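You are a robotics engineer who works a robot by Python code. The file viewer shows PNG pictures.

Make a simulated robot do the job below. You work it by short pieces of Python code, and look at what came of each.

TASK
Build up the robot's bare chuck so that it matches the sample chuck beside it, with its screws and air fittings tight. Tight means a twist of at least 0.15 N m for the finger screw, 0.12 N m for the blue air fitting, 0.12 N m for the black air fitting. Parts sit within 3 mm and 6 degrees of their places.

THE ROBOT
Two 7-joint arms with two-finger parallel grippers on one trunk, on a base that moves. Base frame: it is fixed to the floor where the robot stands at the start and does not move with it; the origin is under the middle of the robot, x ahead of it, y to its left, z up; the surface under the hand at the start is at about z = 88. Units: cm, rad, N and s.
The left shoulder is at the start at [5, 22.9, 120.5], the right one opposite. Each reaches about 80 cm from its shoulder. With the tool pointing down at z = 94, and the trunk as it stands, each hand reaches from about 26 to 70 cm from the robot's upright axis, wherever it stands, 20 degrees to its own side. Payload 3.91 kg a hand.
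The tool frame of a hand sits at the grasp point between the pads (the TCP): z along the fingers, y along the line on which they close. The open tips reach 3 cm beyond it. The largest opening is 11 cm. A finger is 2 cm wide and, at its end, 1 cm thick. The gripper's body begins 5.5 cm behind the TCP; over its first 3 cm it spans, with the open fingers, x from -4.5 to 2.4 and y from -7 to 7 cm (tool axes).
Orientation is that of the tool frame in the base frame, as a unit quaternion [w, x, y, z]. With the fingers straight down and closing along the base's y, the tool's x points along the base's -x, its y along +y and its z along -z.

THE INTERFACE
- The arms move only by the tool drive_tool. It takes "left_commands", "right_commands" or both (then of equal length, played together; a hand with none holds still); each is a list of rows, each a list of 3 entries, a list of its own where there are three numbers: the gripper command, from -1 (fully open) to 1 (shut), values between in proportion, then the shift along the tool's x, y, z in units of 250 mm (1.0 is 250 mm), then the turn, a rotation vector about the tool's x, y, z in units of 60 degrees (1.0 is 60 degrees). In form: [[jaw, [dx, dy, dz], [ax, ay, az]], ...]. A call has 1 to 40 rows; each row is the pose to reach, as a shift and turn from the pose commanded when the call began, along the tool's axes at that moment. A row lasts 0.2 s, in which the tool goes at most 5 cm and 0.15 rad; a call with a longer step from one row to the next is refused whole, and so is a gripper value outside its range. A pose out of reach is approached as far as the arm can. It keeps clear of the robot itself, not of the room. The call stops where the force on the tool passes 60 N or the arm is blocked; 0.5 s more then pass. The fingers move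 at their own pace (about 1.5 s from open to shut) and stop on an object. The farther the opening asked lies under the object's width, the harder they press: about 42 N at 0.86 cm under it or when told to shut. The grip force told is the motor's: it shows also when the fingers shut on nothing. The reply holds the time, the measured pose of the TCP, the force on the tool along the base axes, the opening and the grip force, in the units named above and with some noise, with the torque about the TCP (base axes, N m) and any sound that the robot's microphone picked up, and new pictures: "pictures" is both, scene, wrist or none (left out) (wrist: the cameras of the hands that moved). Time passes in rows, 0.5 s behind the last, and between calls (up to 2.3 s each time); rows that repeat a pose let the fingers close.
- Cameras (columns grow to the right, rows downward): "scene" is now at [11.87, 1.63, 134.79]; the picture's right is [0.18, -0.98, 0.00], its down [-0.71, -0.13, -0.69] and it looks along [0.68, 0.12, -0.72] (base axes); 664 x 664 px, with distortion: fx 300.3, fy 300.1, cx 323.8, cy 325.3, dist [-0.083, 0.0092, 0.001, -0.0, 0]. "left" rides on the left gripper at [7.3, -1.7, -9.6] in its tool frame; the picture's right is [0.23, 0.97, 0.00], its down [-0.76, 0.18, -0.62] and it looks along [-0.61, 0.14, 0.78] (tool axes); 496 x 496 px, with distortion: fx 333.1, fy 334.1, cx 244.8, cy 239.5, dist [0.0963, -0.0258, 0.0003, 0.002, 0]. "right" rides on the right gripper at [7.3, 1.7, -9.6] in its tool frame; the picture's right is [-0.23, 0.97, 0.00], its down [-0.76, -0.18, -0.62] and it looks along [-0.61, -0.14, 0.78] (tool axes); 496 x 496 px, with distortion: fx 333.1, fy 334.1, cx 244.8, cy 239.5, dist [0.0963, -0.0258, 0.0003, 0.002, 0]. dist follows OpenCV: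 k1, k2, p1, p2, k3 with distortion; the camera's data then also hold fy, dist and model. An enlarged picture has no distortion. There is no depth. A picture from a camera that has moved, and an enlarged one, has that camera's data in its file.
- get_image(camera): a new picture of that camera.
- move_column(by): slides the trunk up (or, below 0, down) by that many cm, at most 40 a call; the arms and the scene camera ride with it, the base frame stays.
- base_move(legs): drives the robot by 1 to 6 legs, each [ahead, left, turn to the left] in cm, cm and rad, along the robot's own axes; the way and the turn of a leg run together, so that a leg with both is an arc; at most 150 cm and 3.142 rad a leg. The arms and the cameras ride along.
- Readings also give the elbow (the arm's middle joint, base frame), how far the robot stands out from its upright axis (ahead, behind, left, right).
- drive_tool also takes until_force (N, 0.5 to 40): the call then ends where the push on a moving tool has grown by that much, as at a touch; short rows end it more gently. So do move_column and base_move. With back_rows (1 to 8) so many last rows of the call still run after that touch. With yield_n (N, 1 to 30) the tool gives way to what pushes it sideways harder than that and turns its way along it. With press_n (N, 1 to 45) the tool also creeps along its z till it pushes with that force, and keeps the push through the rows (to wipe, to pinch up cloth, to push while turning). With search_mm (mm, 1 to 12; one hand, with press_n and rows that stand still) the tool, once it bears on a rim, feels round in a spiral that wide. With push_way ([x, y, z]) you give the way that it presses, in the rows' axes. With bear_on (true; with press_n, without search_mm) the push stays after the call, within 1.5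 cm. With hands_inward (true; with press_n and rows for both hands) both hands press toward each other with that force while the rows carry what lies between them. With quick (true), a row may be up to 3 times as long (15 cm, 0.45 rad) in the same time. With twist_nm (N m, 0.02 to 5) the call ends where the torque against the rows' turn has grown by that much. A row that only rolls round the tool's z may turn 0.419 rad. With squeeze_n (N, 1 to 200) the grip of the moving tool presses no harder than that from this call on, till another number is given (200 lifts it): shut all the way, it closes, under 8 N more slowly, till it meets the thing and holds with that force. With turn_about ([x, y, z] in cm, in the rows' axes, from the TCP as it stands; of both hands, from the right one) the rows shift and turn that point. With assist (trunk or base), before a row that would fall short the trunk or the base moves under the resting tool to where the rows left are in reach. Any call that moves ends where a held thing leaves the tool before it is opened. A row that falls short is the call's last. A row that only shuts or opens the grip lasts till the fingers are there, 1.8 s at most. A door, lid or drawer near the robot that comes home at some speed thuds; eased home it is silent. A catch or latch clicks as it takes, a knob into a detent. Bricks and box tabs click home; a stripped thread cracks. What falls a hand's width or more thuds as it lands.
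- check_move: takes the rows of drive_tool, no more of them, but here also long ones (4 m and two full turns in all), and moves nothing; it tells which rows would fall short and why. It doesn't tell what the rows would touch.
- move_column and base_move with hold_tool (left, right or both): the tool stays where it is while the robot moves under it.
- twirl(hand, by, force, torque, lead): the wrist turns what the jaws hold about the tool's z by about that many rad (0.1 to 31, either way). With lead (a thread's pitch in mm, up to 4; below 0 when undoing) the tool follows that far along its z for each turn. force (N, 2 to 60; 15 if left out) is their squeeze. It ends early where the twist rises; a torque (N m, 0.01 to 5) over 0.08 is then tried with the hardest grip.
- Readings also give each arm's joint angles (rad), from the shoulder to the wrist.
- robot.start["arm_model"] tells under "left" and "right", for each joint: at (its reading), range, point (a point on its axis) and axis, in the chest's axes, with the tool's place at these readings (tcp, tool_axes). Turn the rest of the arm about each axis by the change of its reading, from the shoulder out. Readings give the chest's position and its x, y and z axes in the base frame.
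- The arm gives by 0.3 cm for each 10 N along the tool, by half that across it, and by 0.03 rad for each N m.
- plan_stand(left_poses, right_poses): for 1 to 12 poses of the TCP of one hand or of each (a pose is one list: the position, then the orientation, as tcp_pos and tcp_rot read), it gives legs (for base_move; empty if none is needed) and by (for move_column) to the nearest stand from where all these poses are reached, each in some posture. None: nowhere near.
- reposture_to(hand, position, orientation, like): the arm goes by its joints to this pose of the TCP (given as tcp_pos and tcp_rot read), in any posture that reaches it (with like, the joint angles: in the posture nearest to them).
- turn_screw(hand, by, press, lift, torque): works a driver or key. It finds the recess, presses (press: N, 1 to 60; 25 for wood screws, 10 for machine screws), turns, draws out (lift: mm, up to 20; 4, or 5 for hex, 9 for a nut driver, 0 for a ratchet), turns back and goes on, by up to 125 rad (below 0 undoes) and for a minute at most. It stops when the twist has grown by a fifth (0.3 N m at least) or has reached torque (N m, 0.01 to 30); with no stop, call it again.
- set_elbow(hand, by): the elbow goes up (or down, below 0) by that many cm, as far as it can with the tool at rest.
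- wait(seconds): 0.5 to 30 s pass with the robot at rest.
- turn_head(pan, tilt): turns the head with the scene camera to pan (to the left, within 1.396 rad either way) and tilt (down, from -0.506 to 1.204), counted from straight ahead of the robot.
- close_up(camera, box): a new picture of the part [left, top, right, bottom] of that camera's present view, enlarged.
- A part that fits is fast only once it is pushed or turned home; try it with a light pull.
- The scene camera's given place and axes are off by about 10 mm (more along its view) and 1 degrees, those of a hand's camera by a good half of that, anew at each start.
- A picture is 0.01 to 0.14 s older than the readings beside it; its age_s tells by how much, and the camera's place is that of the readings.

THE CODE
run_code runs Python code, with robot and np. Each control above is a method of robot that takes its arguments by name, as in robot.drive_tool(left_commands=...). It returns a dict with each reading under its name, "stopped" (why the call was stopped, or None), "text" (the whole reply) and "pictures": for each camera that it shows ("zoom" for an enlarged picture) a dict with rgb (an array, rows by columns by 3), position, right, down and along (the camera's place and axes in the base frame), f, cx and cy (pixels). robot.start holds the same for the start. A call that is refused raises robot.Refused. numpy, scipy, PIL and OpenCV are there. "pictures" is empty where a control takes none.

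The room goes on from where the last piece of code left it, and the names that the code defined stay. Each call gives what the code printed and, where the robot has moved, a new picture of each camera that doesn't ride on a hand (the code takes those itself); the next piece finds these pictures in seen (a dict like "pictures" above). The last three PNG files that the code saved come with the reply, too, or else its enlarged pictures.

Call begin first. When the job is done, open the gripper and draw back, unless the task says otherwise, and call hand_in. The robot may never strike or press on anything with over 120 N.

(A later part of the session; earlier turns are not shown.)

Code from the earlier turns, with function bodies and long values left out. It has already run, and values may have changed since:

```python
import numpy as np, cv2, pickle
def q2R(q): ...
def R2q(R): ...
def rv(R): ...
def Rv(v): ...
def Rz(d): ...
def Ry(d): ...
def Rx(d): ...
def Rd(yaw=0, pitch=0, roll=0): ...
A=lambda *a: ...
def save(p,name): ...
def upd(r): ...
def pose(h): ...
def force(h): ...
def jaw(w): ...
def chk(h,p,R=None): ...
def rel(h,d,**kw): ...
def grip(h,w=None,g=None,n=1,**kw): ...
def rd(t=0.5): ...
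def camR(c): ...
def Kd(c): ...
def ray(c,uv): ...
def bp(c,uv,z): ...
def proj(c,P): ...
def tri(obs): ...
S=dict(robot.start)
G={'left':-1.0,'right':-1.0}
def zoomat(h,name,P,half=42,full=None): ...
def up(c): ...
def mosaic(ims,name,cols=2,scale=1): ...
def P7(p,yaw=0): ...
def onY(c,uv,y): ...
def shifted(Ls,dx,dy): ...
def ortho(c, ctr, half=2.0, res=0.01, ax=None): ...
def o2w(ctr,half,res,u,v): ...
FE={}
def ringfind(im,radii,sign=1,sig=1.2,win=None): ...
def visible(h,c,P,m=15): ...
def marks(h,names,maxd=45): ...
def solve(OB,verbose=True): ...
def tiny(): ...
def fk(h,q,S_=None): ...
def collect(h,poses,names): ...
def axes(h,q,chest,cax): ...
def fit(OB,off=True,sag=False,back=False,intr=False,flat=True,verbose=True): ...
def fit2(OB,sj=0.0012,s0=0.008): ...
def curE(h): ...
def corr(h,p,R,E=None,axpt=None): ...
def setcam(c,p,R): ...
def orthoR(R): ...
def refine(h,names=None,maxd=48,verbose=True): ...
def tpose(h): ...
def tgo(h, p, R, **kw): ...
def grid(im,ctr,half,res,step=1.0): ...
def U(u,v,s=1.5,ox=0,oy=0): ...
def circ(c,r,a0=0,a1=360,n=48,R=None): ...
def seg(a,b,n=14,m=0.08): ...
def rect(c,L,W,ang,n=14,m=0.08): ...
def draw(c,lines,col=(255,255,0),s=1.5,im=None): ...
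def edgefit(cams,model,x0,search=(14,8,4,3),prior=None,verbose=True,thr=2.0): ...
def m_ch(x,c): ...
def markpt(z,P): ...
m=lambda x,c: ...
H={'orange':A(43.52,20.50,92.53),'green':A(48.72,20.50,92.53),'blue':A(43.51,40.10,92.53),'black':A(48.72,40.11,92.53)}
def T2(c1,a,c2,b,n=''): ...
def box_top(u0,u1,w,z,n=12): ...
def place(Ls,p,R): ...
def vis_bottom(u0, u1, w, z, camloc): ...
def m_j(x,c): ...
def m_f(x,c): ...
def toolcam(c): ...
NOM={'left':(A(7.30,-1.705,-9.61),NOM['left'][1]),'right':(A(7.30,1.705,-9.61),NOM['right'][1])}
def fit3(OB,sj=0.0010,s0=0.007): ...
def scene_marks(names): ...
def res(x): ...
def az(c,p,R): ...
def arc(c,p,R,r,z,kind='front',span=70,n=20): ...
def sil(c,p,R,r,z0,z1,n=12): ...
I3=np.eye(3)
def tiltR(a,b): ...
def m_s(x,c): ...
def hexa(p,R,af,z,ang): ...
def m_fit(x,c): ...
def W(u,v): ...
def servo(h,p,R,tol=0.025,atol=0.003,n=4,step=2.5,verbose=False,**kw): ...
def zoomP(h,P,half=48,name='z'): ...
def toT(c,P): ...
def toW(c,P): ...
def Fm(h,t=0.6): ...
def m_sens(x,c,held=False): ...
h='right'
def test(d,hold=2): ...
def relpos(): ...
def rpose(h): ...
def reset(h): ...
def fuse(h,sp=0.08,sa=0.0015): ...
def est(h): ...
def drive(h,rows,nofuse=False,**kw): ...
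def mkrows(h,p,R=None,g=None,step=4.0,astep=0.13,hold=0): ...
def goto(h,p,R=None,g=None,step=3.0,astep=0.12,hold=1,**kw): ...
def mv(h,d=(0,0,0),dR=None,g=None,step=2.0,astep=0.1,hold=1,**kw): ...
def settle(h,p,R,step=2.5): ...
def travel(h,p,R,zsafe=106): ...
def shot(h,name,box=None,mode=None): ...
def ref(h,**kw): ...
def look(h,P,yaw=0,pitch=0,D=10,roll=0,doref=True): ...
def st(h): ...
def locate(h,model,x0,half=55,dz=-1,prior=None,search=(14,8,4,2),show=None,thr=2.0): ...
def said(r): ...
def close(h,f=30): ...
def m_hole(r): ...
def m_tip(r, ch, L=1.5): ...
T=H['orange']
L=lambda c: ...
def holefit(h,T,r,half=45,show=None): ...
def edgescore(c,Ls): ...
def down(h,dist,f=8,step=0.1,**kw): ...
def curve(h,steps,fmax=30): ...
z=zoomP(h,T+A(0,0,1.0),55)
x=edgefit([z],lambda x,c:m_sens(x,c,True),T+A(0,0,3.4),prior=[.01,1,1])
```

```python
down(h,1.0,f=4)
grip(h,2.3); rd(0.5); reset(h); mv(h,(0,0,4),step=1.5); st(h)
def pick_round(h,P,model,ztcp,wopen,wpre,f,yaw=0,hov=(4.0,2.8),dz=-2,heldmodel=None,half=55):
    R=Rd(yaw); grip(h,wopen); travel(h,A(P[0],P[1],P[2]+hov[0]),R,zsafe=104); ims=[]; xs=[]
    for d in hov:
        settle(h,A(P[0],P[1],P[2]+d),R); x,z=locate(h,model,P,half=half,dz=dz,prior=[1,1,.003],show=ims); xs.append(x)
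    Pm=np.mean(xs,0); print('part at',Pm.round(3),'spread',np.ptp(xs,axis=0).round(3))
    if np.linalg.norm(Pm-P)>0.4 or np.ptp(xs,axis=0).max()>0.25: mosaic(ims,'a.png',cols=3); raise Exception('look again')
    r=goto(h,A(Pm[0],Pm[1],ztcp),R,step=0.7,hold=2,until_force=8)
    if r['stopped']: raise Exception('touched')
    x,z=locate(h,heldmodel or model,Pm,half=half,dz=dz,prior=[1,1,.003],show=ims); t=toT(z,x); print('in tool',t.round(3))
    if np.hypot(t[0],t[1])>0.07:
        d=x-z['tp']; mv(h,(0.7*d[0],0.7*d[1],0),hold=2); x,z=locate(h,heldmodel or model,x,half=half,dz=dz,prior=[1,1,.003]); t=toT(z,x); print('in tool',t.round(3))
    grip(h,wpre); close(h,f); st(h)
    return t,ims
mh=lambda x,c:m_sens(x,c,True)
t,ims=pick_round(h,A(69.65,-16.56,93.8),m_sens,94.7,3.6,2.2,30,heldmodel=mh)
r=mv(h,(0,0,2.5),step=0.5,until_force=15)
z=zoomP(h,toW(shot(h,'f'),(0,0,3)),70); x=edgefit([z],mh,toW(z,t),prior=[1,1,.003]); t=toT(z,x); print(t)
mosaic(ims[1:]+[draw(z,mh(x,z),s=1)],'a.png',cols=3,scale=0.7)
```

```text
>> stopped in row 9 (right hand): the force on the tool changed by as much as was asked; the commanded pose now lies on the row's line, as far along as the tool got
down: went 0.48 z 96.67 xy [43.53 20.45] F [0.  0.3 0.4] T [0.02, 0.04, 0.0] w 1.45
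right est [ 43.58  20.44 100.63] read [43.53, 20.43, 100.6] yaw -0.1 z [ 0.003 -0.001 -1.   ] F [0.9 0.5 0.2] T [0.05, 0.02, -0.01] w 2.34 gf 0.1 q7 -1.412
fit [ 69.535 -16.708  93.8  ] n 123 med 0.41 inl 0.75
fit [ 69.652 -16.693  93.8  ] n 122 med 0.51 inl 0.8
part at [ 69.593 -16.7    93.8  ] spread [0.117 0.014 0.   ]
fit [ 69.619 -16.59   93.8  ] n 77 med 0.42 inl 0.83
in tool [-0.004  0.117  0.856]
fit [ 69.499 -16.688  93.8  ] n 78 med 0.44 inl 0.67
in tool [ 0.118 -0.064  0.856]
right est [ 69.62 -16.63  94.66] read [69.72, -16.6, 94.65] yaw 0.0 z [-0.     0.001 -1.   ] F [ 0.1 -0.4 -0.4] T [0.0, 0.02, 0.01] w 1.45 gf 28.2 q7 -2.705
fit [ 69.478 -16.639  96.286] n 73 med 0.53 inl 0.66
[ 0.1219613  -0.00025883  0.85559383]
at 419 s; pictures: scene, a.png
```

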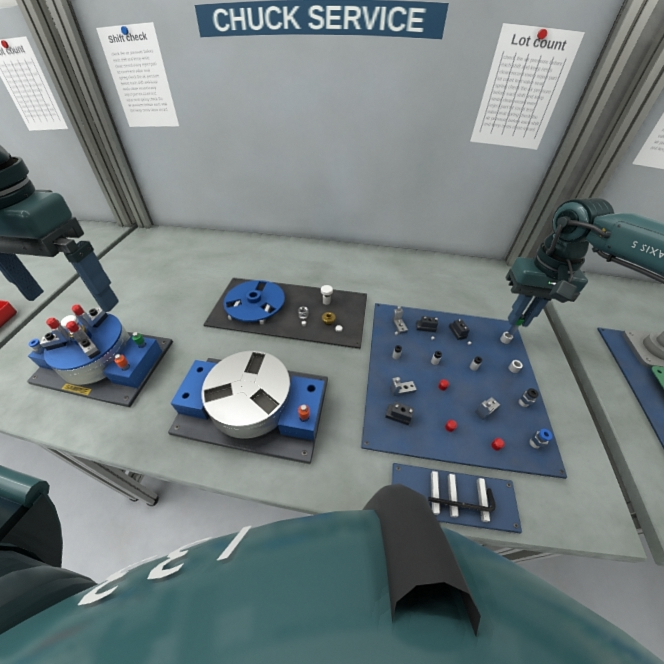

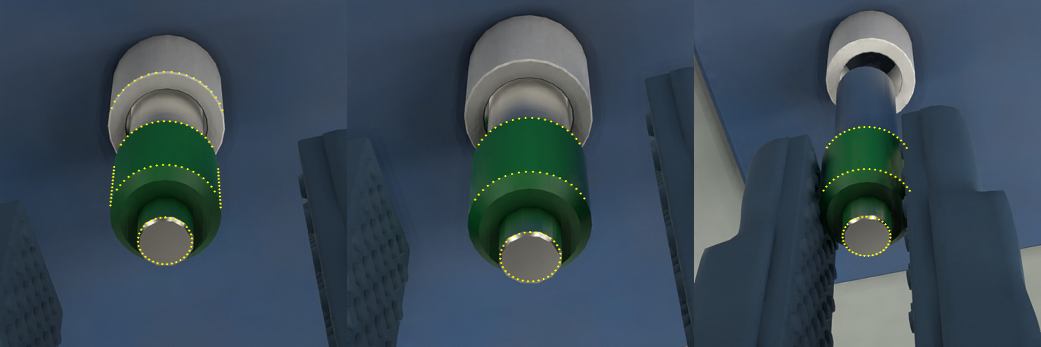

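```python
def align_hole(h,T,r,tip,R,hs=(1.3,0.7),zsafe=104,show=None,doref=False):
    travel(h,T+A(0,0,hs[0]+.3)-R@tip,R,zsafe=zsafe); ds=[]; Tm=T.copy()
    for hh in hs:
        settle(h,Tm+A(0,0,hh)-R@tip,R)
        x,z=holefit(h,Tm,r,show=show); ds.append(x); Tm=np.mean(ds,0); print('hole seen at',(x-T).round(3))
    goto(h,Tm+A(0,0,0.3)-R@tip,R,hold=1)
    return Tm
tip=t+A(0,0,5.2); T=H['green']+A(.04,0,0); ims=[]
Tm=align_hole(h,T,.73,tip,Rd(0),show=ims)
down(h,2.5,f=8)
z=zoomP(h,T+A(0,0,1.0),55); mosaic(ims+[z],'a.png',cols=3,scale=.8)
```

```text
hole seen at [ 0.105 -0.034 -0.   ]
hole seen at [ 0.061  0.008 -0.   ]
  >> stopped in row 26 (right hand): the force on the tool changed by as much as was asked; the commanded pose now lies on the row's line, as far along as the tool got
down: went 2.14 z 96.67 xy [48.92 20.62] F [-2.8  0.1  0.2] T [0.09, 0.1, -0.02] w 1.45
at 434 s; pictures: scene, a.png
```

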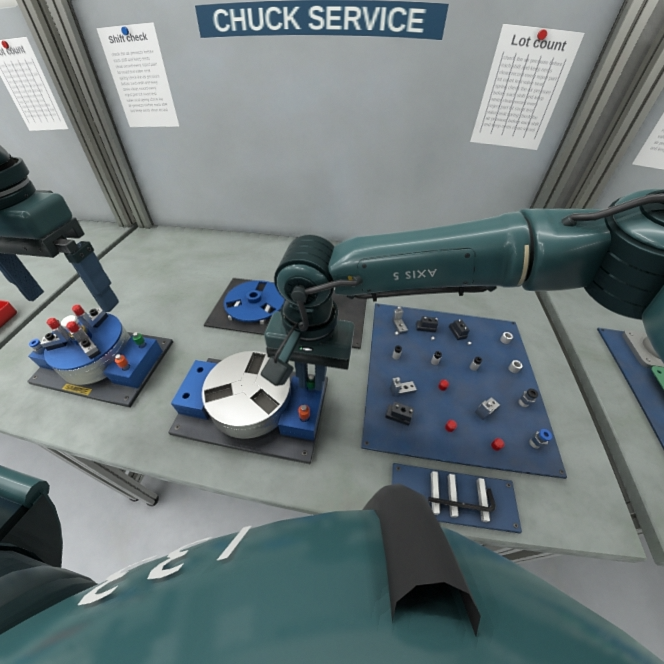

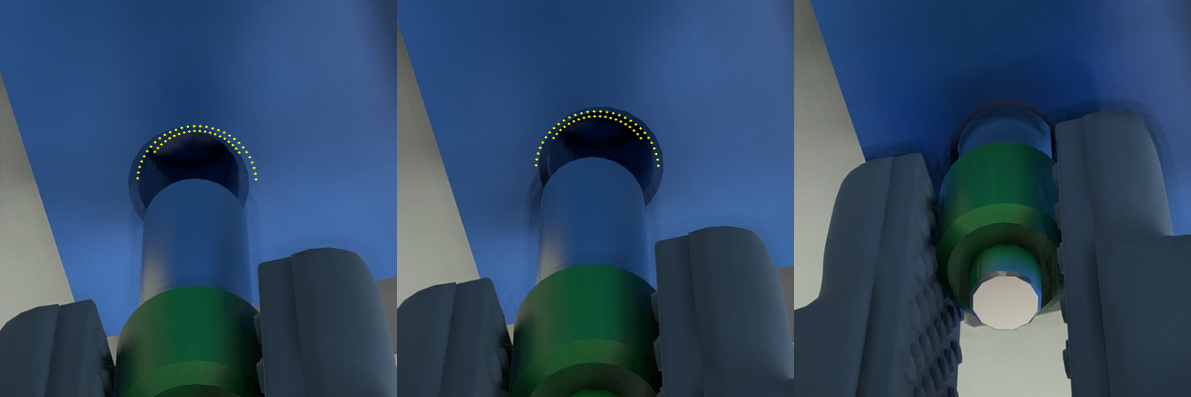

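```python
mv(h,(-.1,0,0)); down(h,0.8,f=12)
grip(h,2.3); rd(0.5); reset(h); mv(h,(0,0,5),step=1.5)
lib10=r'''
def gradim(c):
    if '_g' not in c:
        g=cv2.GaussianBlur(np.sqrt(c['rgb'].astype(np.float32))*16,(0,0),1.2)
        c['_g']=(cv2.Sobel(g,cv2.CV_32F,1,0)/8,cv2.Sobel(g,cv2.CV_32F,0,1)/8)
    return c['_g']
def escore(c,Ls):
    gx,gy=gradim(c); n=[len(L) for L in Ls]; UV=proj(c,np.concatenate(Ls)); t=np.concatenate([np.gradient(u,axis=0) for u in np.split(UV,np.cumsum(n)[:-1])])
    t/=np.linalg.norm(t,axis=1)[:,None]+1e-9; W=gx.shape[0]
    m=UV.astype(np.float32)[None]; ax=cv2.remap(gx,m[...,0],m[...,1],cv2.INTER_LINEAR)[0]; ay=cv2.remap(gy,m[...,0],m[...,1],cv2.INTER_LINEAR)[0]
    d=np.linalg.norm(-ax*t[:,1:2]+ay*t[:,0:1],axis=1)
    return (d/(d+3.0)).mean()
def gridfit(cams,model,x0,rng=0.3,stepxy=0.025,angs=(0,),ai=3):
    best=(-1,None); g=np.arange(-rng,rng+1e-6,stepxy)
    for a in angs:
        x=np.array(x0,float)
        if a: x[ai]+=a
        Ls=[model(x,c) for c in cams]
        for dx in g:
            for dy in g:
                d=A(dx,dy,0); s=sum(escore(c,[L+d for L in LL]) for c,LL in zip(cams,Ls))/len(cams)
                if s>best[0]: y=x.copy(); y[:2]+=d[:2]; best=(s,y)
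    return best[1],best[0]
def locate(h,model,x0,half=55,dz=-1,prior=None,show=None,thr=1.2,rng=0.3,angs=(0,),verbose=False):
    z=zoomP(h,A(*x0[:3])+A(0,0,dz),half); x,s=gridfit([z],model,x0,rng=rng,angs=angs)
    x=edgefit([z],model,x,search=(3,2),prior=prior,thr=thr,verbose=verbose); z['score']=s
    if show is not None: show.append(draw(z,model(x,z),s=1))
    return x,z
def holefit(h,T,r,half=45,show=None):
    m=lambda x,c:[arc(c,x[:3],I3,r,0,'front',85,30),arc(c,x[:3],I3,r-.1,-.1,'front',60)]
    return locate(h,m,T,half=half,dz=.6,prior=[1,1,.001],show=show,thr=0.8)
'''
exec(lib10); open('lib10.py','w').write(lib10)
grip(h,11); look(h,A(46,20.5,95),50,12,D=11)
ims=[]; c=shot(h,'f')
zs=[zoomat(h,'z',H[n]+A(0,0,1.7),half=50,full=c) for n in ('orange','green')]
for n,z in zip(('orange','green'),zs):
    z2=zoomat('scene','zs',H[n]+A(0,0,2),half=55)
    m=lambda x,c:[arc(c,x[:3],I3,.375,-.02,'full'),arc(c,x[:3],I3,.8,-2.13,span=60),arc(c,x[:3],I3,.8,-.73,'front',span=60)]
    x=edgefit([z,z2],m,H[n]+A(0.03,0,3.42),search=(8,4,2)); ims+=[draw(z,m(x,z),s=1),draw(z2,m(x,z2),s=1)[84:580,84:580]]
mosaic(ims,'a.png',cols=4,scale=.7)
```

```text
>> stopped in row 7 (right hand): the force on the tool changed by as much as was asked; the commanded pose now lies on the row's line, as far along as the tool got
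down: went 0.17 z 96.63 xy [48.75 20.49] F [0.6 0.9 0. ] T [0.09, -0.06, -0.01] w 1.45
refine right ['b1', 'c2'] shift [ 0.032 -0.088  0.073] res 0.014
fit [43.485 20.469 95.907] n 152 med 0.42 inl 0.86
fit [48.646 20.491 95.868] n 152 med 0.51 inl 0.88
at 443 s; pictures: scene, a.png
```

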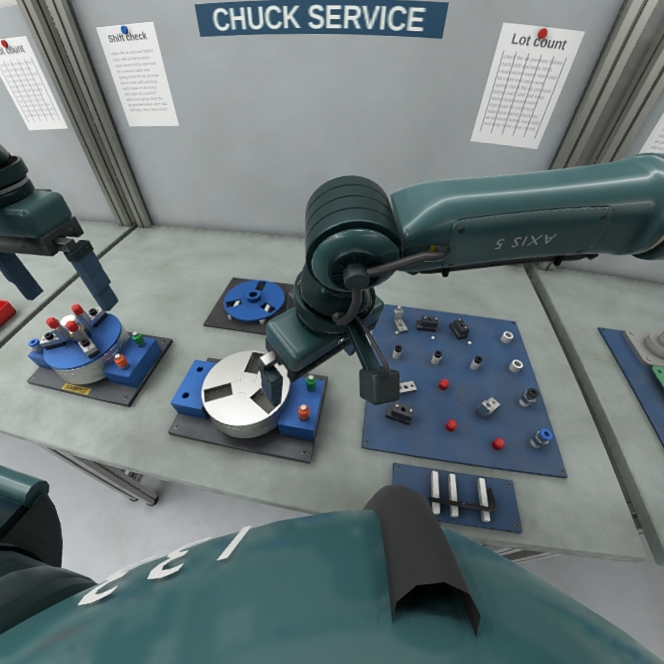

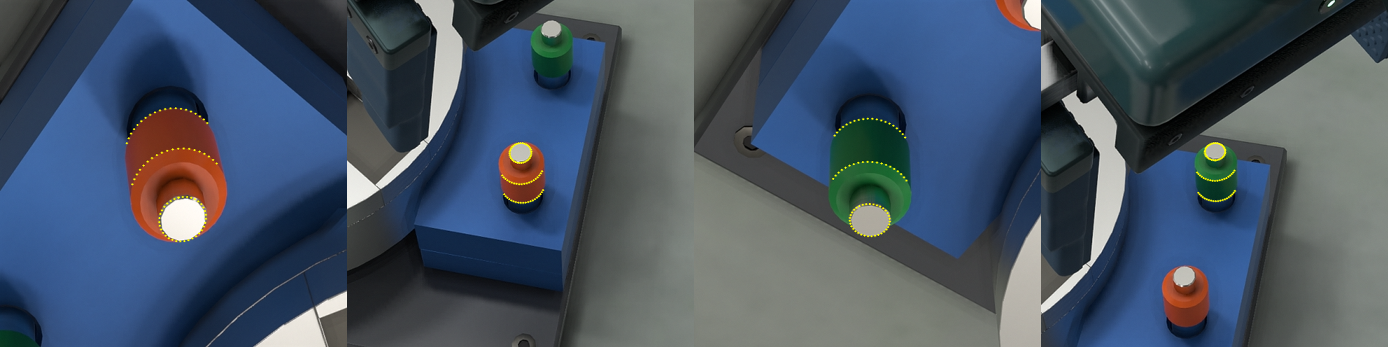

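```python
goto('left',A(36,64,118),Rd(0))
h='right'
for p in [(43.5,40.1,97),(48.7,40.1,97),(48.7,40.1,103)]:
    print(p,chk(h,A(*p),Rd(30))[:200])
def m_fitg(x,c,held=False):
    p=x[:3]
    return [arc(c,p,I3,.88,-.02,'back',45 if held else 85),arc(c,p,I3,.395,0,'full'),arc(c,p,I3,.9,-.33,span=45 if held else 70)]
mfh=lambda x,c:m_fitg(x,c,True)
t,ims=pick_round(h,A(47.22,-16.55,92.2),m_fitg,93.0,4.0,2.6,30,yaw=30,hov=(4.2,3.0),dz=-1.2,heldmodel=mfh)
r=mv(h,(0,0,2.0),step=0.4,until_force=15)
x,z=locate(h,mfh,toW(shot(h,'f'),t),half=65,dz=-1.5,prior=[1,1,.003],show=ims); t=toT(z,x); print(t)
mosaic(ims[1:],'a.png',cols=3,scale=0.9)
```

```text
(43.5, 40.1, 97) right hand would fall short: row 5, 6 (row 5: joint 2 at its end (1 is at the shoulder); short by 2.4 cm and 0.035 rad; no clear posture reaches the last pose from here; it does with the base 0.0 cm a
(48.7, 40.1, 97) right hand would fall short: row 5, 6 (row 5: joint 2 at its end (1 is at the shoulder); short by 2.7 cm and 0.052 rad; no clear posture reaches the last pose from here; it does with the base 7.1 cm a
(48.7, 40.1, 103) right hand would fall short: row 5, 6 (row 5: joint 2 at its end (1 is at the shoulder); short by 2.5 cm and 0.052 rad; no clear posture reaches the last pose from here; it does with the base 7.1 cm a
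part at [ 47.097 -16.556  92.2  ] spread [0.077 0.06  0.   ]
in tool [-0.05  -0.076  0.773]
in tool [-0.087  0.019  0.772]
right est [ 47.16 -16.6   92.97] read [47.07, -16.69, 92.93] yaw 29.9 z [-0.    -0.001 -1.   ] F [-0.2  0.5  0.4] T [-0.01, 0.01, 0.03] w 1.87 gf 27.8 q7 -2.709
[-0.06262395  0.00901312  0.77196578]
at 461 s; pictures: scene, a.png
```

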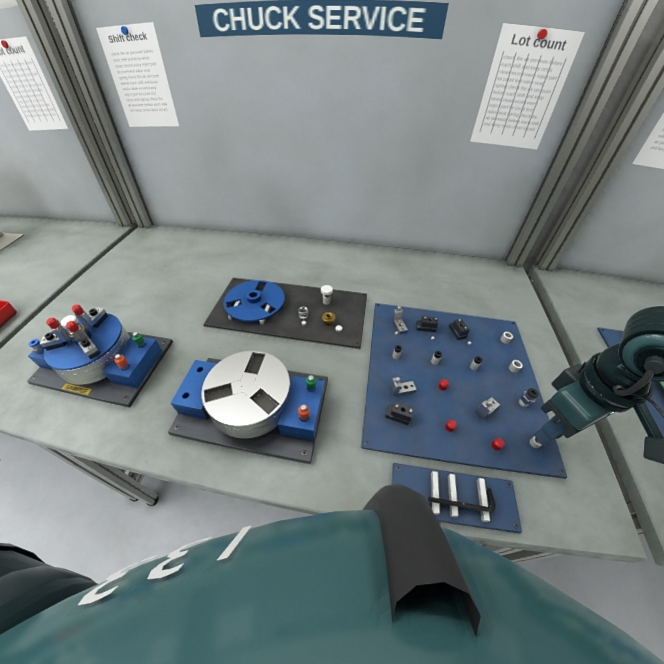

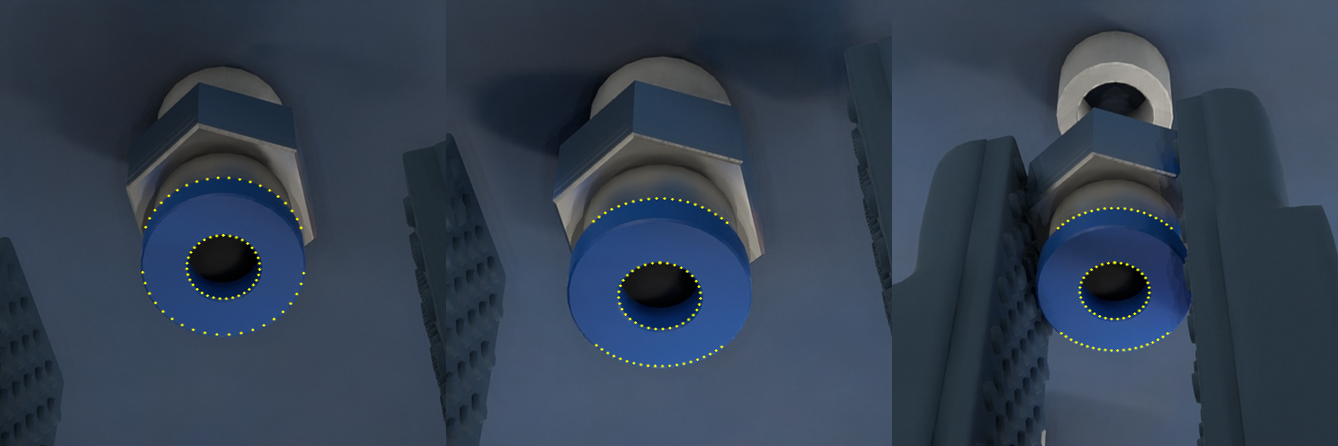

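```python
travel(h,A(44,8,108),Rd(0),zsafe=106)
goto('left',A(36,54,118),Rd(0))
def base(dx,dy):
    r=upd(robot.base_move(legs=[[dx,dy,0]])); said(r); rd(1.0); reset('left'); reset('right'); print('base',S['robot x, y, heading'],S['chest position'])
base(0,14)
ob=scene_marks(['b1','c1','c4','t1','t3','s2','k1'])
print([(o['n'],round(o['sc'],2),(o['W']-FE[o['n']])[:2].round(2).tolist()) for o in ob])
print([(o['n'],round(o['sc'],2),(o['W']-FE[o['n']])[:2].round(2).tolist()) for o in marks(h,list(FE))])
z=zoomat('scene','zs',toW(shot(h,'f'),(0,0,3)),half=55); save(z,'a.png')
```

```text
base [11.05, 25.35, 0.002] [11.06, 25.74, 120.33]
[('b1', 0.86, [0.02, 0.03]), ('c1', 0.76, [0.04, 0.04]), ('c4', 0.71, [0.05, 0.0]), ('t1', 0.84, [0.02, -0.01]), ('t3', 0.47, [1.73, 1.72]), ('s2', 0.84, [0.03, 0.04]), ('k1', 0.86, [0.01, -0.02])]
[('b2', 0.81, [0.06, 0.05]), ('c2', 0.53, [-1.11, 1.05]), ('t1', 0.85, [0.06, 0.05]), ('k1', 0.86, [0.06, 0.05]), ('b3', 0.43, [0.33, -0.31])]
at 469 s; pictures: scene, a.png
```

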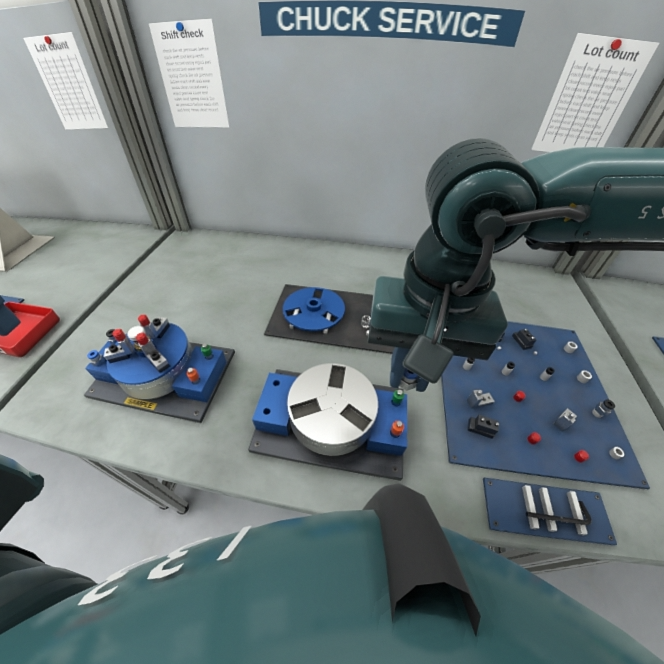

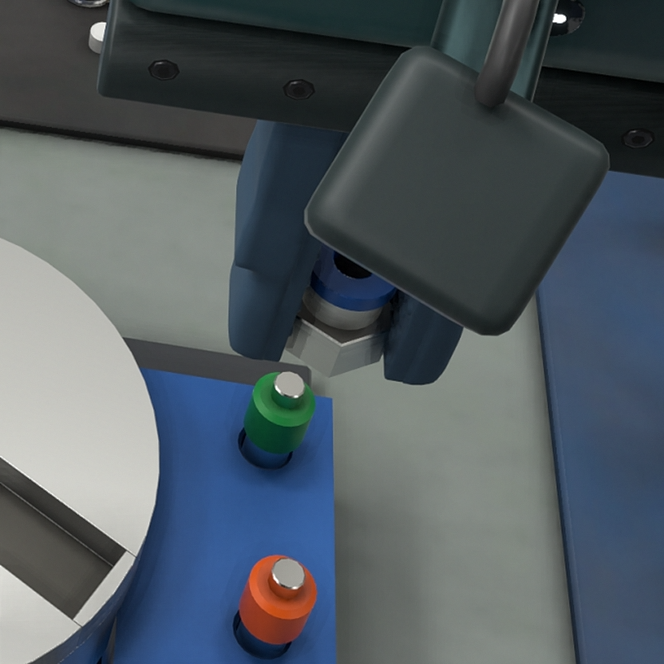

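```python
tip=t+A(0,0,3.6); T=H['blue']; ims=[]
Tm=align_hole(h,T,.615,tip,Rd(40),hs=(1.8,1.1),zsafe=105,show=ims)
down(h,1.6,f=6); st(h)
z=zoomP(h,T+A(0,0,1.0),55); zs=zoomat('scene','zs',T+A(0,0,1.5),half=55); mosaic(ims+[z,zs['rgb'][84:580,84:580]],'a.png',cols=4,scale=.75)
```

```text
hole seen at [0.016 0.055 0.   ]
hole seen at [0.049 0.023 0.   ]
  >> stopped in row 13 (right hand): the force on the tool changed by as much as was asked; the commanded pose now lies on the row's line, as far along as the tool got
down: went 0.99 z 96.29 xy [43.4  40.18] F [0.1 0.5 0.3] T [0.02, 0.04, -0.03] w 1.87
right est [43.4  40.19 96.28] read [43.39, 39.9, 96.26] yaw 40.2 z [-0.     0.001 -1.   ] F [0.1 0.1 0. ] T [0.02, 0.04, -0.03] w 1.87 gf 28.3 q7 -2.119
at 477 s; pictures: scene, a.png
```

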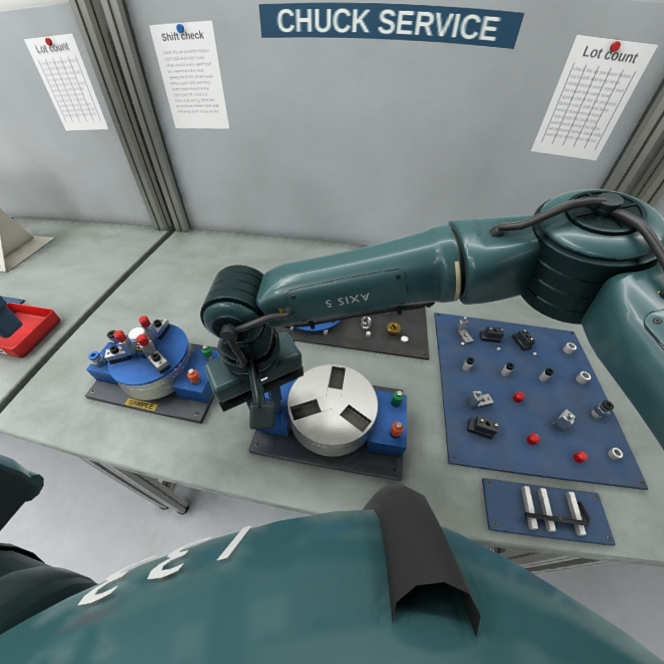

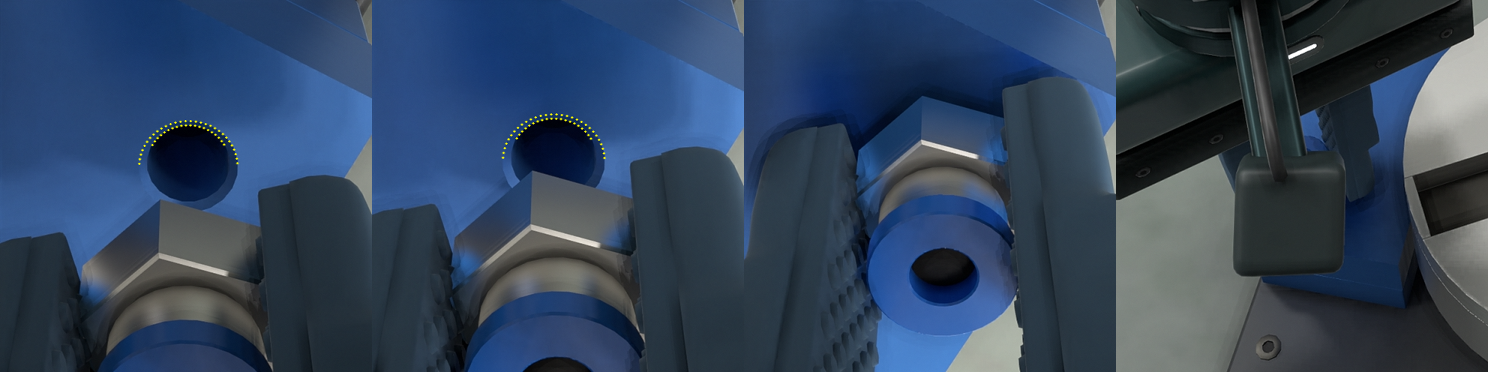

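```python
def viewpose(P,yaw,pitch,D,roll=0):
    R=Rd(yaw,pitch,roll); return np.array(P,float)-R[:,2]*D,R
for yaw,pit,D in [(-100,55,22),(-115,55,22),(-90,55,24),(-70,55,24)]:
    p,R=viewpose(T+A(0,0,1),yaw,pit,D); print(yaw,p.round(1),(p+R@NOM['left'][0]).round(1),chk('left',p,R)[:150])
```

```text
-100 [ 46.6  57.9 106.1] [ 47.1  70.  105.7] every row is in reach
-115 [ 51.1  56.4 106.1] [ 54.7  68.1 105.7] every row is in reach
-90 [ 43.5  59.8 107.3] [ 41.8  71.8 106.8] every row is in reach
-70 [ 36.8  58.6 107.3] [ 31.1  69.3 106.8] every row is in reach
at 477 s; pictures: scene
```

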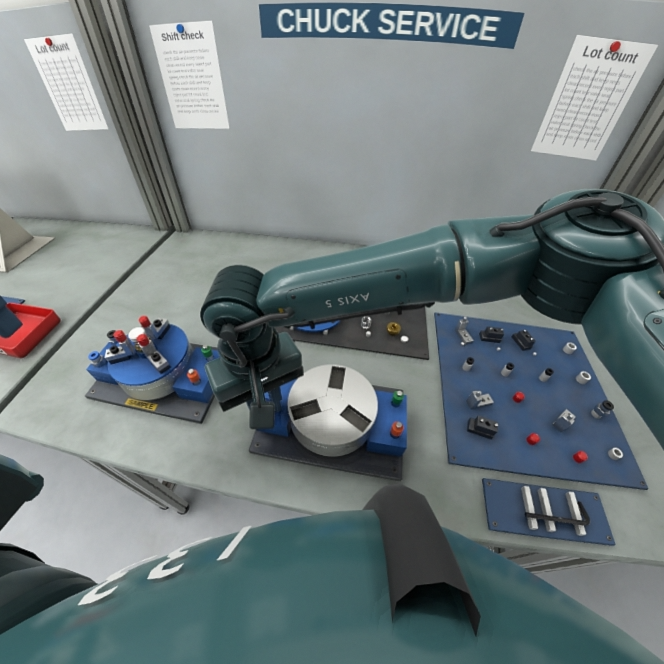

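```python
p,R=viewpose(T+A(0,0,1),-70,58,22); goto('left',p,R,hold=2); st('left')
c=shot('left','f'); z=zoomat('left','z',T+A(0,0,1.2),half=42,full=c); mosaic([up(c),up(z)],'a.png')
```

```text
left est [ 37.31  57.52 105.19] read [37.37, 57.74, 105.23] yaw -69.9 z [ 0.293 -0.798 -0.527] F [ 0.1  0.4 -0.1] T [0.02, 0.01, -0.02] w 10.99 gf 0.1 q7 -1.433
at 480 s; pictures: scene, a.png
```

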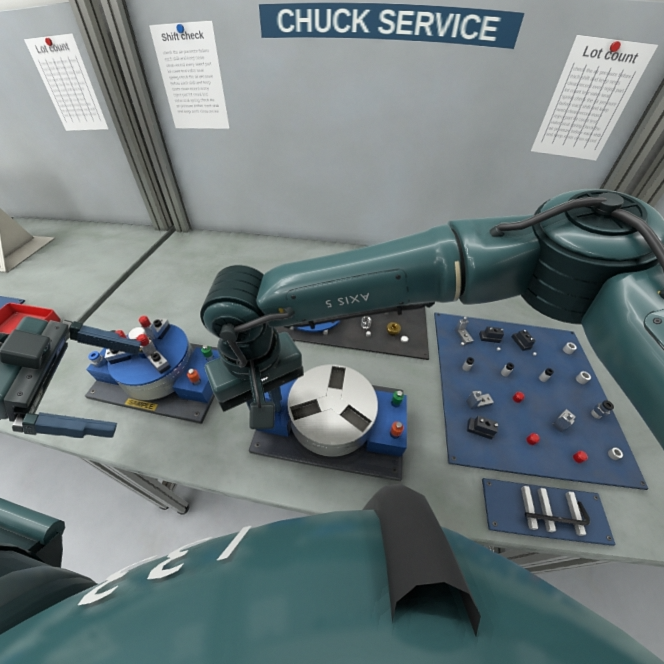

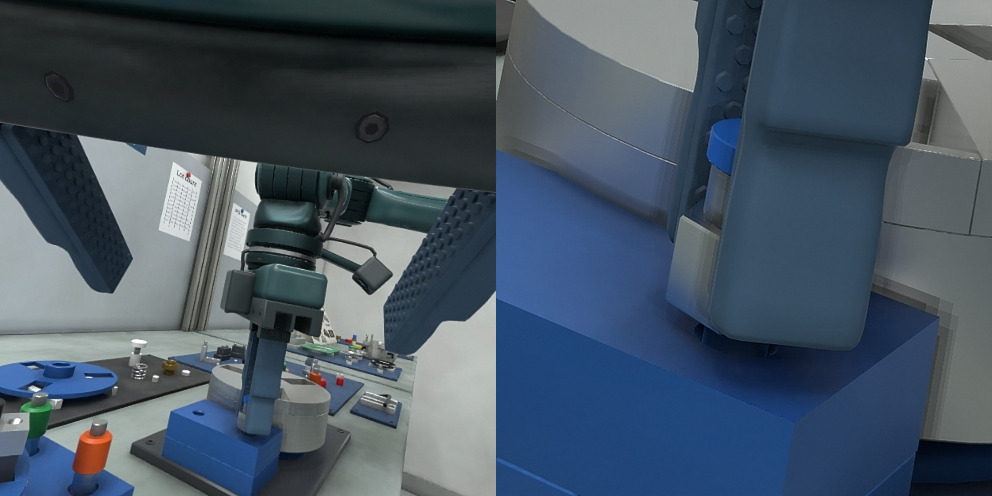

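```python
def roll(h,ang,step=0.25,lead=0,**kw):
    n=int(np.ceil(abs(ang)/step)); rows=[[G[h],[0,0,lead*ang/(2*np.pi)*i/n/25],[0,0,ang*i/n/(np.pi/3)]] for i in range(1,n+1)]
    return drive(h,rows,**kw)
def fit_top(cam,T,z0,show=None):
    z=zoomat(cam,'z',A(T[0],T[1],z0-1.2),half=42); 
    if show is not None: show.append(up(z))
    return z
ims=[]
for i in range(2):
    r=roll(h,2.2,press_n=5,twist_nm=0.12); F=Fm(h); print(rpose(h)[0].round(2),F,S['right_wrist_torque'],S['right_joint angles'][6]); fit_top('left',T,95.3,ims)
    if r['stopped']: break
mosaic(ims,'a.png')
```

```text
[43.52 40.23 96.21] [0.76 5.97 3.19] [0.15, -0.1, -0.02] 0.068
[43.71 40.15 96.17] [1.73 0.6  3.97] [0.0, -0.16, -0.05] 2.236
at 486 s; pictures: scene, a.png
```

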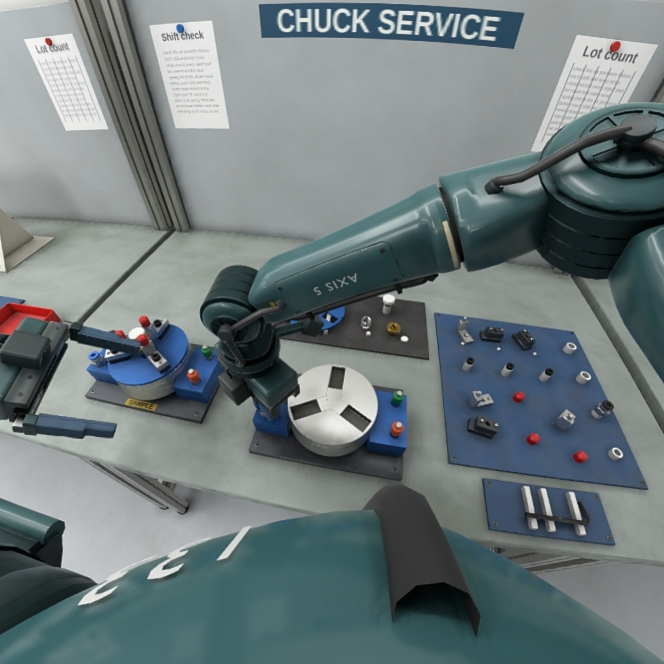

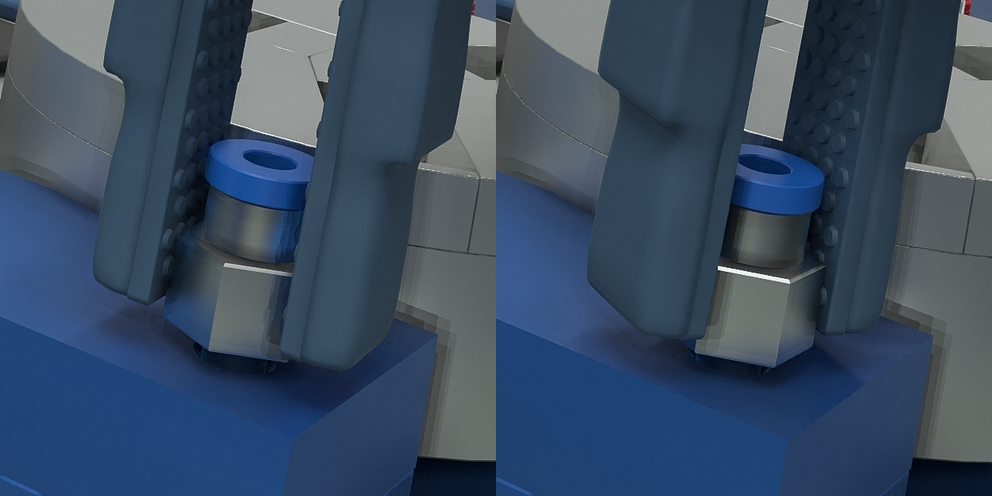

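```python
def side_z(T,z0,show=None,cam='left'):
    z=zoomat(cam,'z',A(T[0],T[1],94.2),half=42)
    m=lambda x,c:[arc(c,A(x[0],x[1],x[2]),I3,.88,-.02,'back',35),arc(c,A(*x[:3]),I3,.395,0,'full'),arc(c,A(*x[:3]),I3,.9,-.33,span=40)]
    best=max([(escore(z,m(A(T[0]+dx,T[1],zz),z)),dx,zz) for dx in np.arange(-.3,.31,.03) for zz in np.arange(z0-.5,z0+.5,.02)])
    x=edgefit([z],m,A(T[0]+best[1],T[1],best[2]),search=(3,2),prior=[1,.001,1],verbose=False)
    if show is not None: show.append(draw(z,m(x,z),s=1)[::-1,::-1])
    return x
grip(h,3.0); rd(); reset(h)
ims=[]
roll(h,-2.2,step=0.35); x1=side_z(T,95.3,ims); print('top',x1)
roll(h,-2.2,step=0.35); st(h)
x,z=locate(h,m_fitg,A(T[0],T[1],x1[2]),half=55,dz=-1.2,prior=[1,1,.003],show=ims); print(x,toT(z,x))
mosaic(ims,'a.png')
```

```text
(pose estimate reset [-0.24 -0.29 -0.41] [0.002 0.009 0.01 ] )
top [43.44159205 40.11200821 95.37902935]
right est [43.59 40.03 95.92] read [43.6, 39.91, 95.92] yaw 40.0 z [-0.003  0.002 -1.   ] F [ 0.7  0.6 -0.1] T [-0.02, -0.01, 0.0] w 2.98 gf 0.1 q7 -2.117
[43.53064824 40.13548247 95.37903154] [-0.01737972  0.11519257  0.53821137]
at 491 s; pictures: scene, a.png
```

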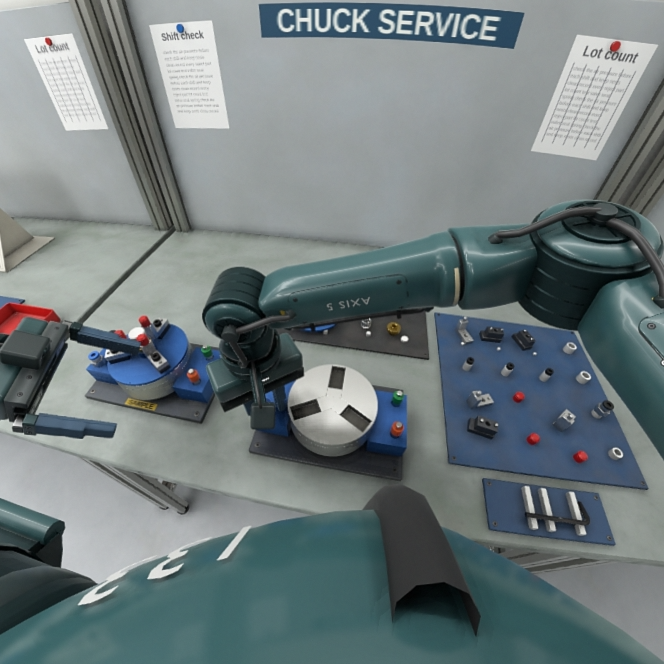

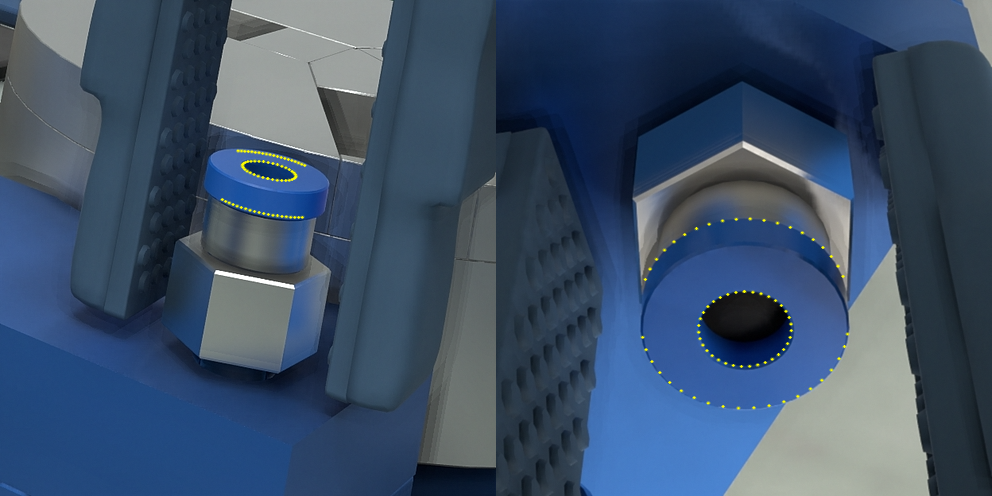

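```python
settle(h,A(T[0]+.01,T[1]+.01,96.15),Rd(28))
def twirl(h,by,lead,torque=0.2,force=15):
    r=upd(robot.twirl(hand=h,by=by,force=force,torque=torque,lead=lead)); said(r); rd(0.5); reset(h); G[h]=jaw(S[h+'_grip_width']); st(h); return r
r=twirl(h,6.28,1.0)
ims=[]; x2=side_z(T,95.2,ims); print('top',x2); mosaic(ims,'a.png',cols=1)
```

```text
>> fingers rolled: 6.283
  >> strokes: 3
right est [43.64 40.21 96.06] read [43.46, 40.07, 96.03] yaw -152.0 z [ 0.002 -0.006 -1.   ] F [0.  0.  0.6] T [-0.01, 0.0, 0.03] w 3.12 gf 0.0 q7 1.229
top [43.27595049 40.11199984 94.93714487]
at 512 s; pictures: scene, a.png
```

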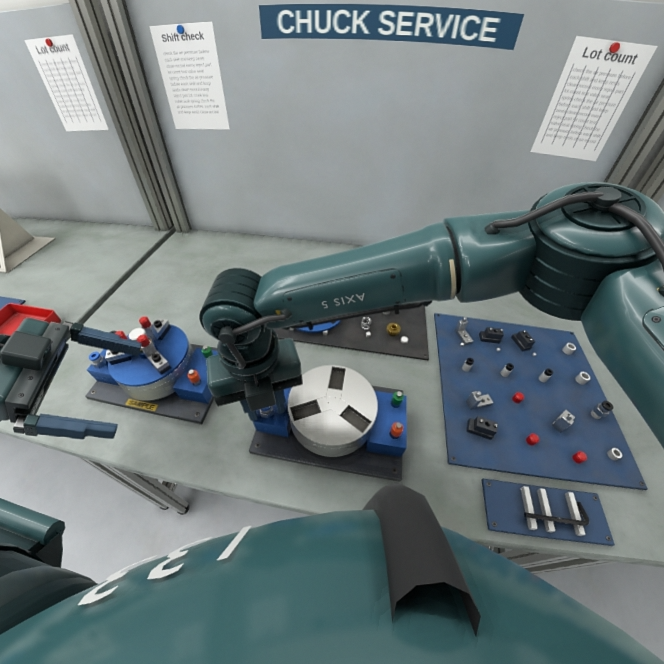

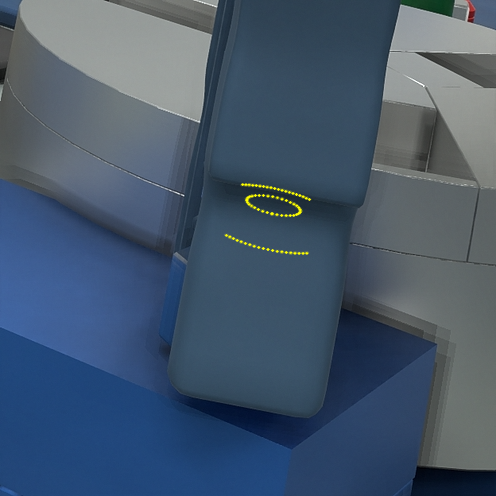

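```python
roll(h,-2.094,step=0.35); rd(); ims=[]; x2=side_z(T,95.2,ims); print('top',x2); st(h); mosaic(ims,'a.png',cols=1)
```

```text
top [43.45340967 40.11201117 95.20625613]
right est [43.6  40.22 96.1 ] read [43.48, 40.12, 96.04] yaw -31.7 z [ 0.007 -0.005 -1.   ] F [-0.1  0.   0.9] T [0.04, 0.0, 0.02] w 3.12 gf 0.1 q7 -0.86
at 514 s; pictures: scene, a.png
```

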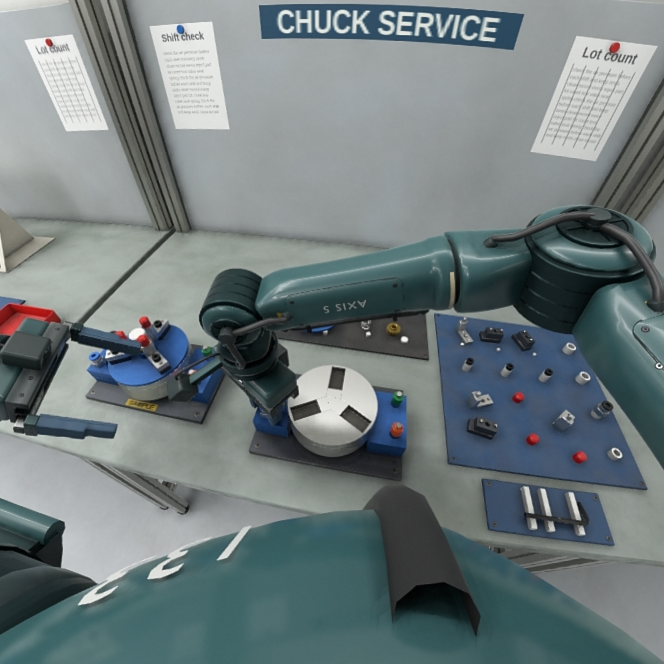

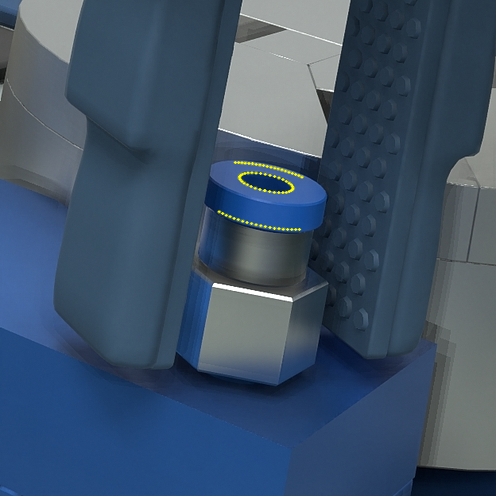

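```python
settle(h,A(T[0]+.01,T[1]+.01,96.1),Rd(-31))
r=twirl(h,14,1.75,torque=0.2)
tiny()
```

```text
>> fingers rolled: 8.011
  >> strokes: 5
  >> stopped: the twist at the wrist rose to the torque asked for
right est [43.5  40.13 95.94] read [43.63, 40.02, 95.88] yaw -82.1 z [-0.007  0.002 -1.   ] F [ 0.5 -0.1 -1.1] T [0.01, 0.01, 0.0] w 3.11 gf 0.0 q7 0.009
at 550 s; pictures: scene, t.png
```

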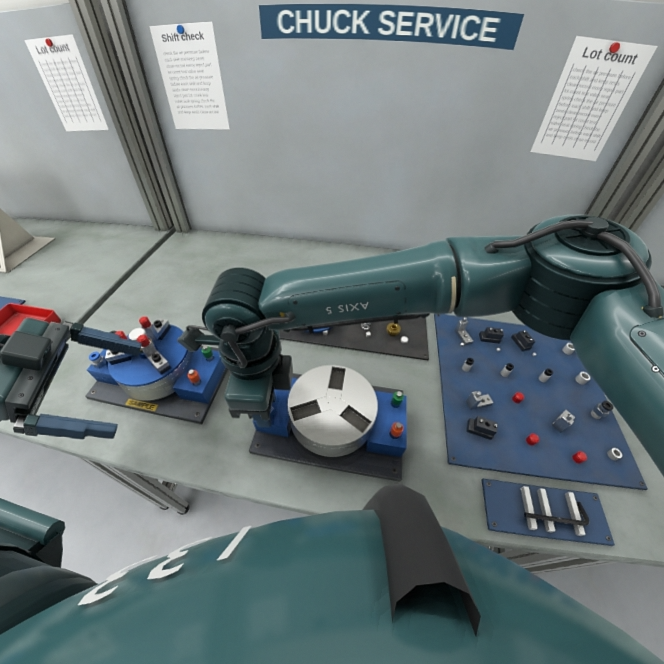

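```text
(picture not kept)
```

```python
ims=[]; x2=side_z(T,95.0,ims); print('top',x2)
x,z=locate(h,m_fitg,A(T[0],T[1],x2[2]),half=55,dz=-1.2,prior=[1,1,.003],show=ims); print(x,toT(z,x))
def hexang(z,p):
    a,_=az(z,p,I3); best=[]
    for ang in np.arange(0,60,1.0):
        ks=[k for k in range(6) if abs((ang+60*k-a+180)%360-180)<60]
        best.append((escore(z,[hexa(p,I3,1.97,-1.2,ang)[k] for k in ks]+[hexa(p,I3,2.0,-2.37,ang)[k] for k in ks]),ang))
    return max(best)
print(hexang(z,x)); mosaic(ims,'a.png')
```

```text
top [43.44672287 40.11200885 95.03995409]
[43.47820001 40.18934799 95.0412862 ] [ 0.05548077 -0.01306021  0.90288962]
(np.float64(0.6524408361855238), np.float64(16.0))
at 550 s; pictures: a.png
```

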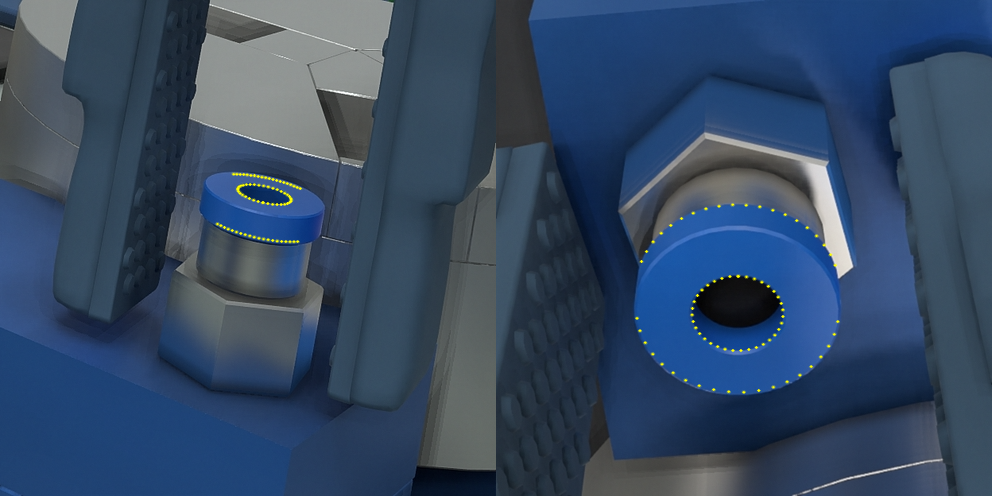

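```python
def Tz(h,n=4):
    v=[]
    for i in range(n): rd(0.5); v.append(S[h+'_wrist_torque'])
    return np.mean(v,0)
def torque_test(h,target,step=0.02,nmax=25):
    T0=Tz(h,6); out=[]
    for i in range(nmax):
        drive(h,[[G[h],[0,0,0],[0,0,step/(np.pi/3)]]],nofuse=True); t=Tz(h,3)[2]
        if t>target-0.04: t=(t+Tz(h,6)[2]*2)/3
        out.append('%.3f'%t)
        if t>target: break
    print('T0',T0.round(3),'twist',' '.join(out),'F',force(h)); return i+1
settle(h,A(x[0]+.02,x[1]-.03,95.95),Rd(-74)); grip(h,g=1.0,n=2,squeeze_n=200); rd(); st(h)
n=torque_test(h,0.2)
grip(h,3.1); rd(); reset(h); ims=[]; x2=side_z(T,95.0,ims); print('top',x2)
x,z=locate(h,m_fitg,A(T[0],T[1],x2[2]),half=55,dz=-1.2,prior=[1,1,.003],show=ims); print(hexang(z,x)); tiny()
```

```text
right est [43.5  40.16 95.95] read [43.63, 40.02, 95.89] yaw -74.0 z [-0. -0. -1.] F [ 0.8 -0.2  0.4] T [-0.01, 0.06, -0.18] w 1.88 gf 41.8 q7 -0.126
T0 [-0.015  0.055 -0.183] twist -0.210 -0.190 -0.093 -0.037 0.150 0.309 F [ 2.   1.5 -0.1]
top [43.44690547 40.11200792 95.03872844]
(np.float64(0.6577016018669855), np.float64(11.0))
at 572 s; pictures: scene, t.png
```

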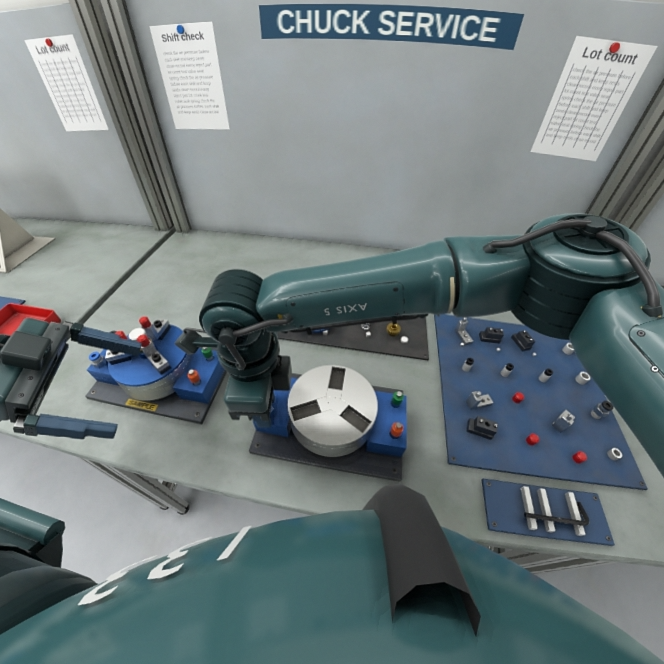

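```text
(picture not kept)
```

```python
mv(h,(0,0,5),step=1.5); travel(h,A(48,10,106),Rd(0),zsafe=106)
t,ims=pick_round(h,A(54.65,-16.56,92.2),m_fitg,93.0,4.0,2.6,30,yaw=-30,hov=(4.2,3.0),dz=-1.2,heldmodel=mfh)
r=mv(h,(0,0,2.0),step=0.4,until_force=15)
x,z=locate(h,mfh,toW(shot(h,'f'),t),half=65,dz=-1.5,prior=[1,1,.003],show=ims); t=toT(z,x); print(t)
mosaic(ims[1:],'a.png',cols=3,scale=0.7)
```

```text
part at [ 54.604 -16.425  92.2  ] spread [0.066 0.022 0.   ]
in tool [-0.023  0.01   0.832]
right est [ 54.6  -16.43  93.03] read [54.61, -16.62, 93.04] yaw -30.0 z [ 0.    -0.001 -1.   ] F [ 0.5  0.7 -0.1] T [-0.01, 0.02, 0.01] w 1.9 gf 25.3 q7 -2.21
[-0.02201128  0.0123135   0.83210599]
at 588 s; pictures: scene, a.png
```

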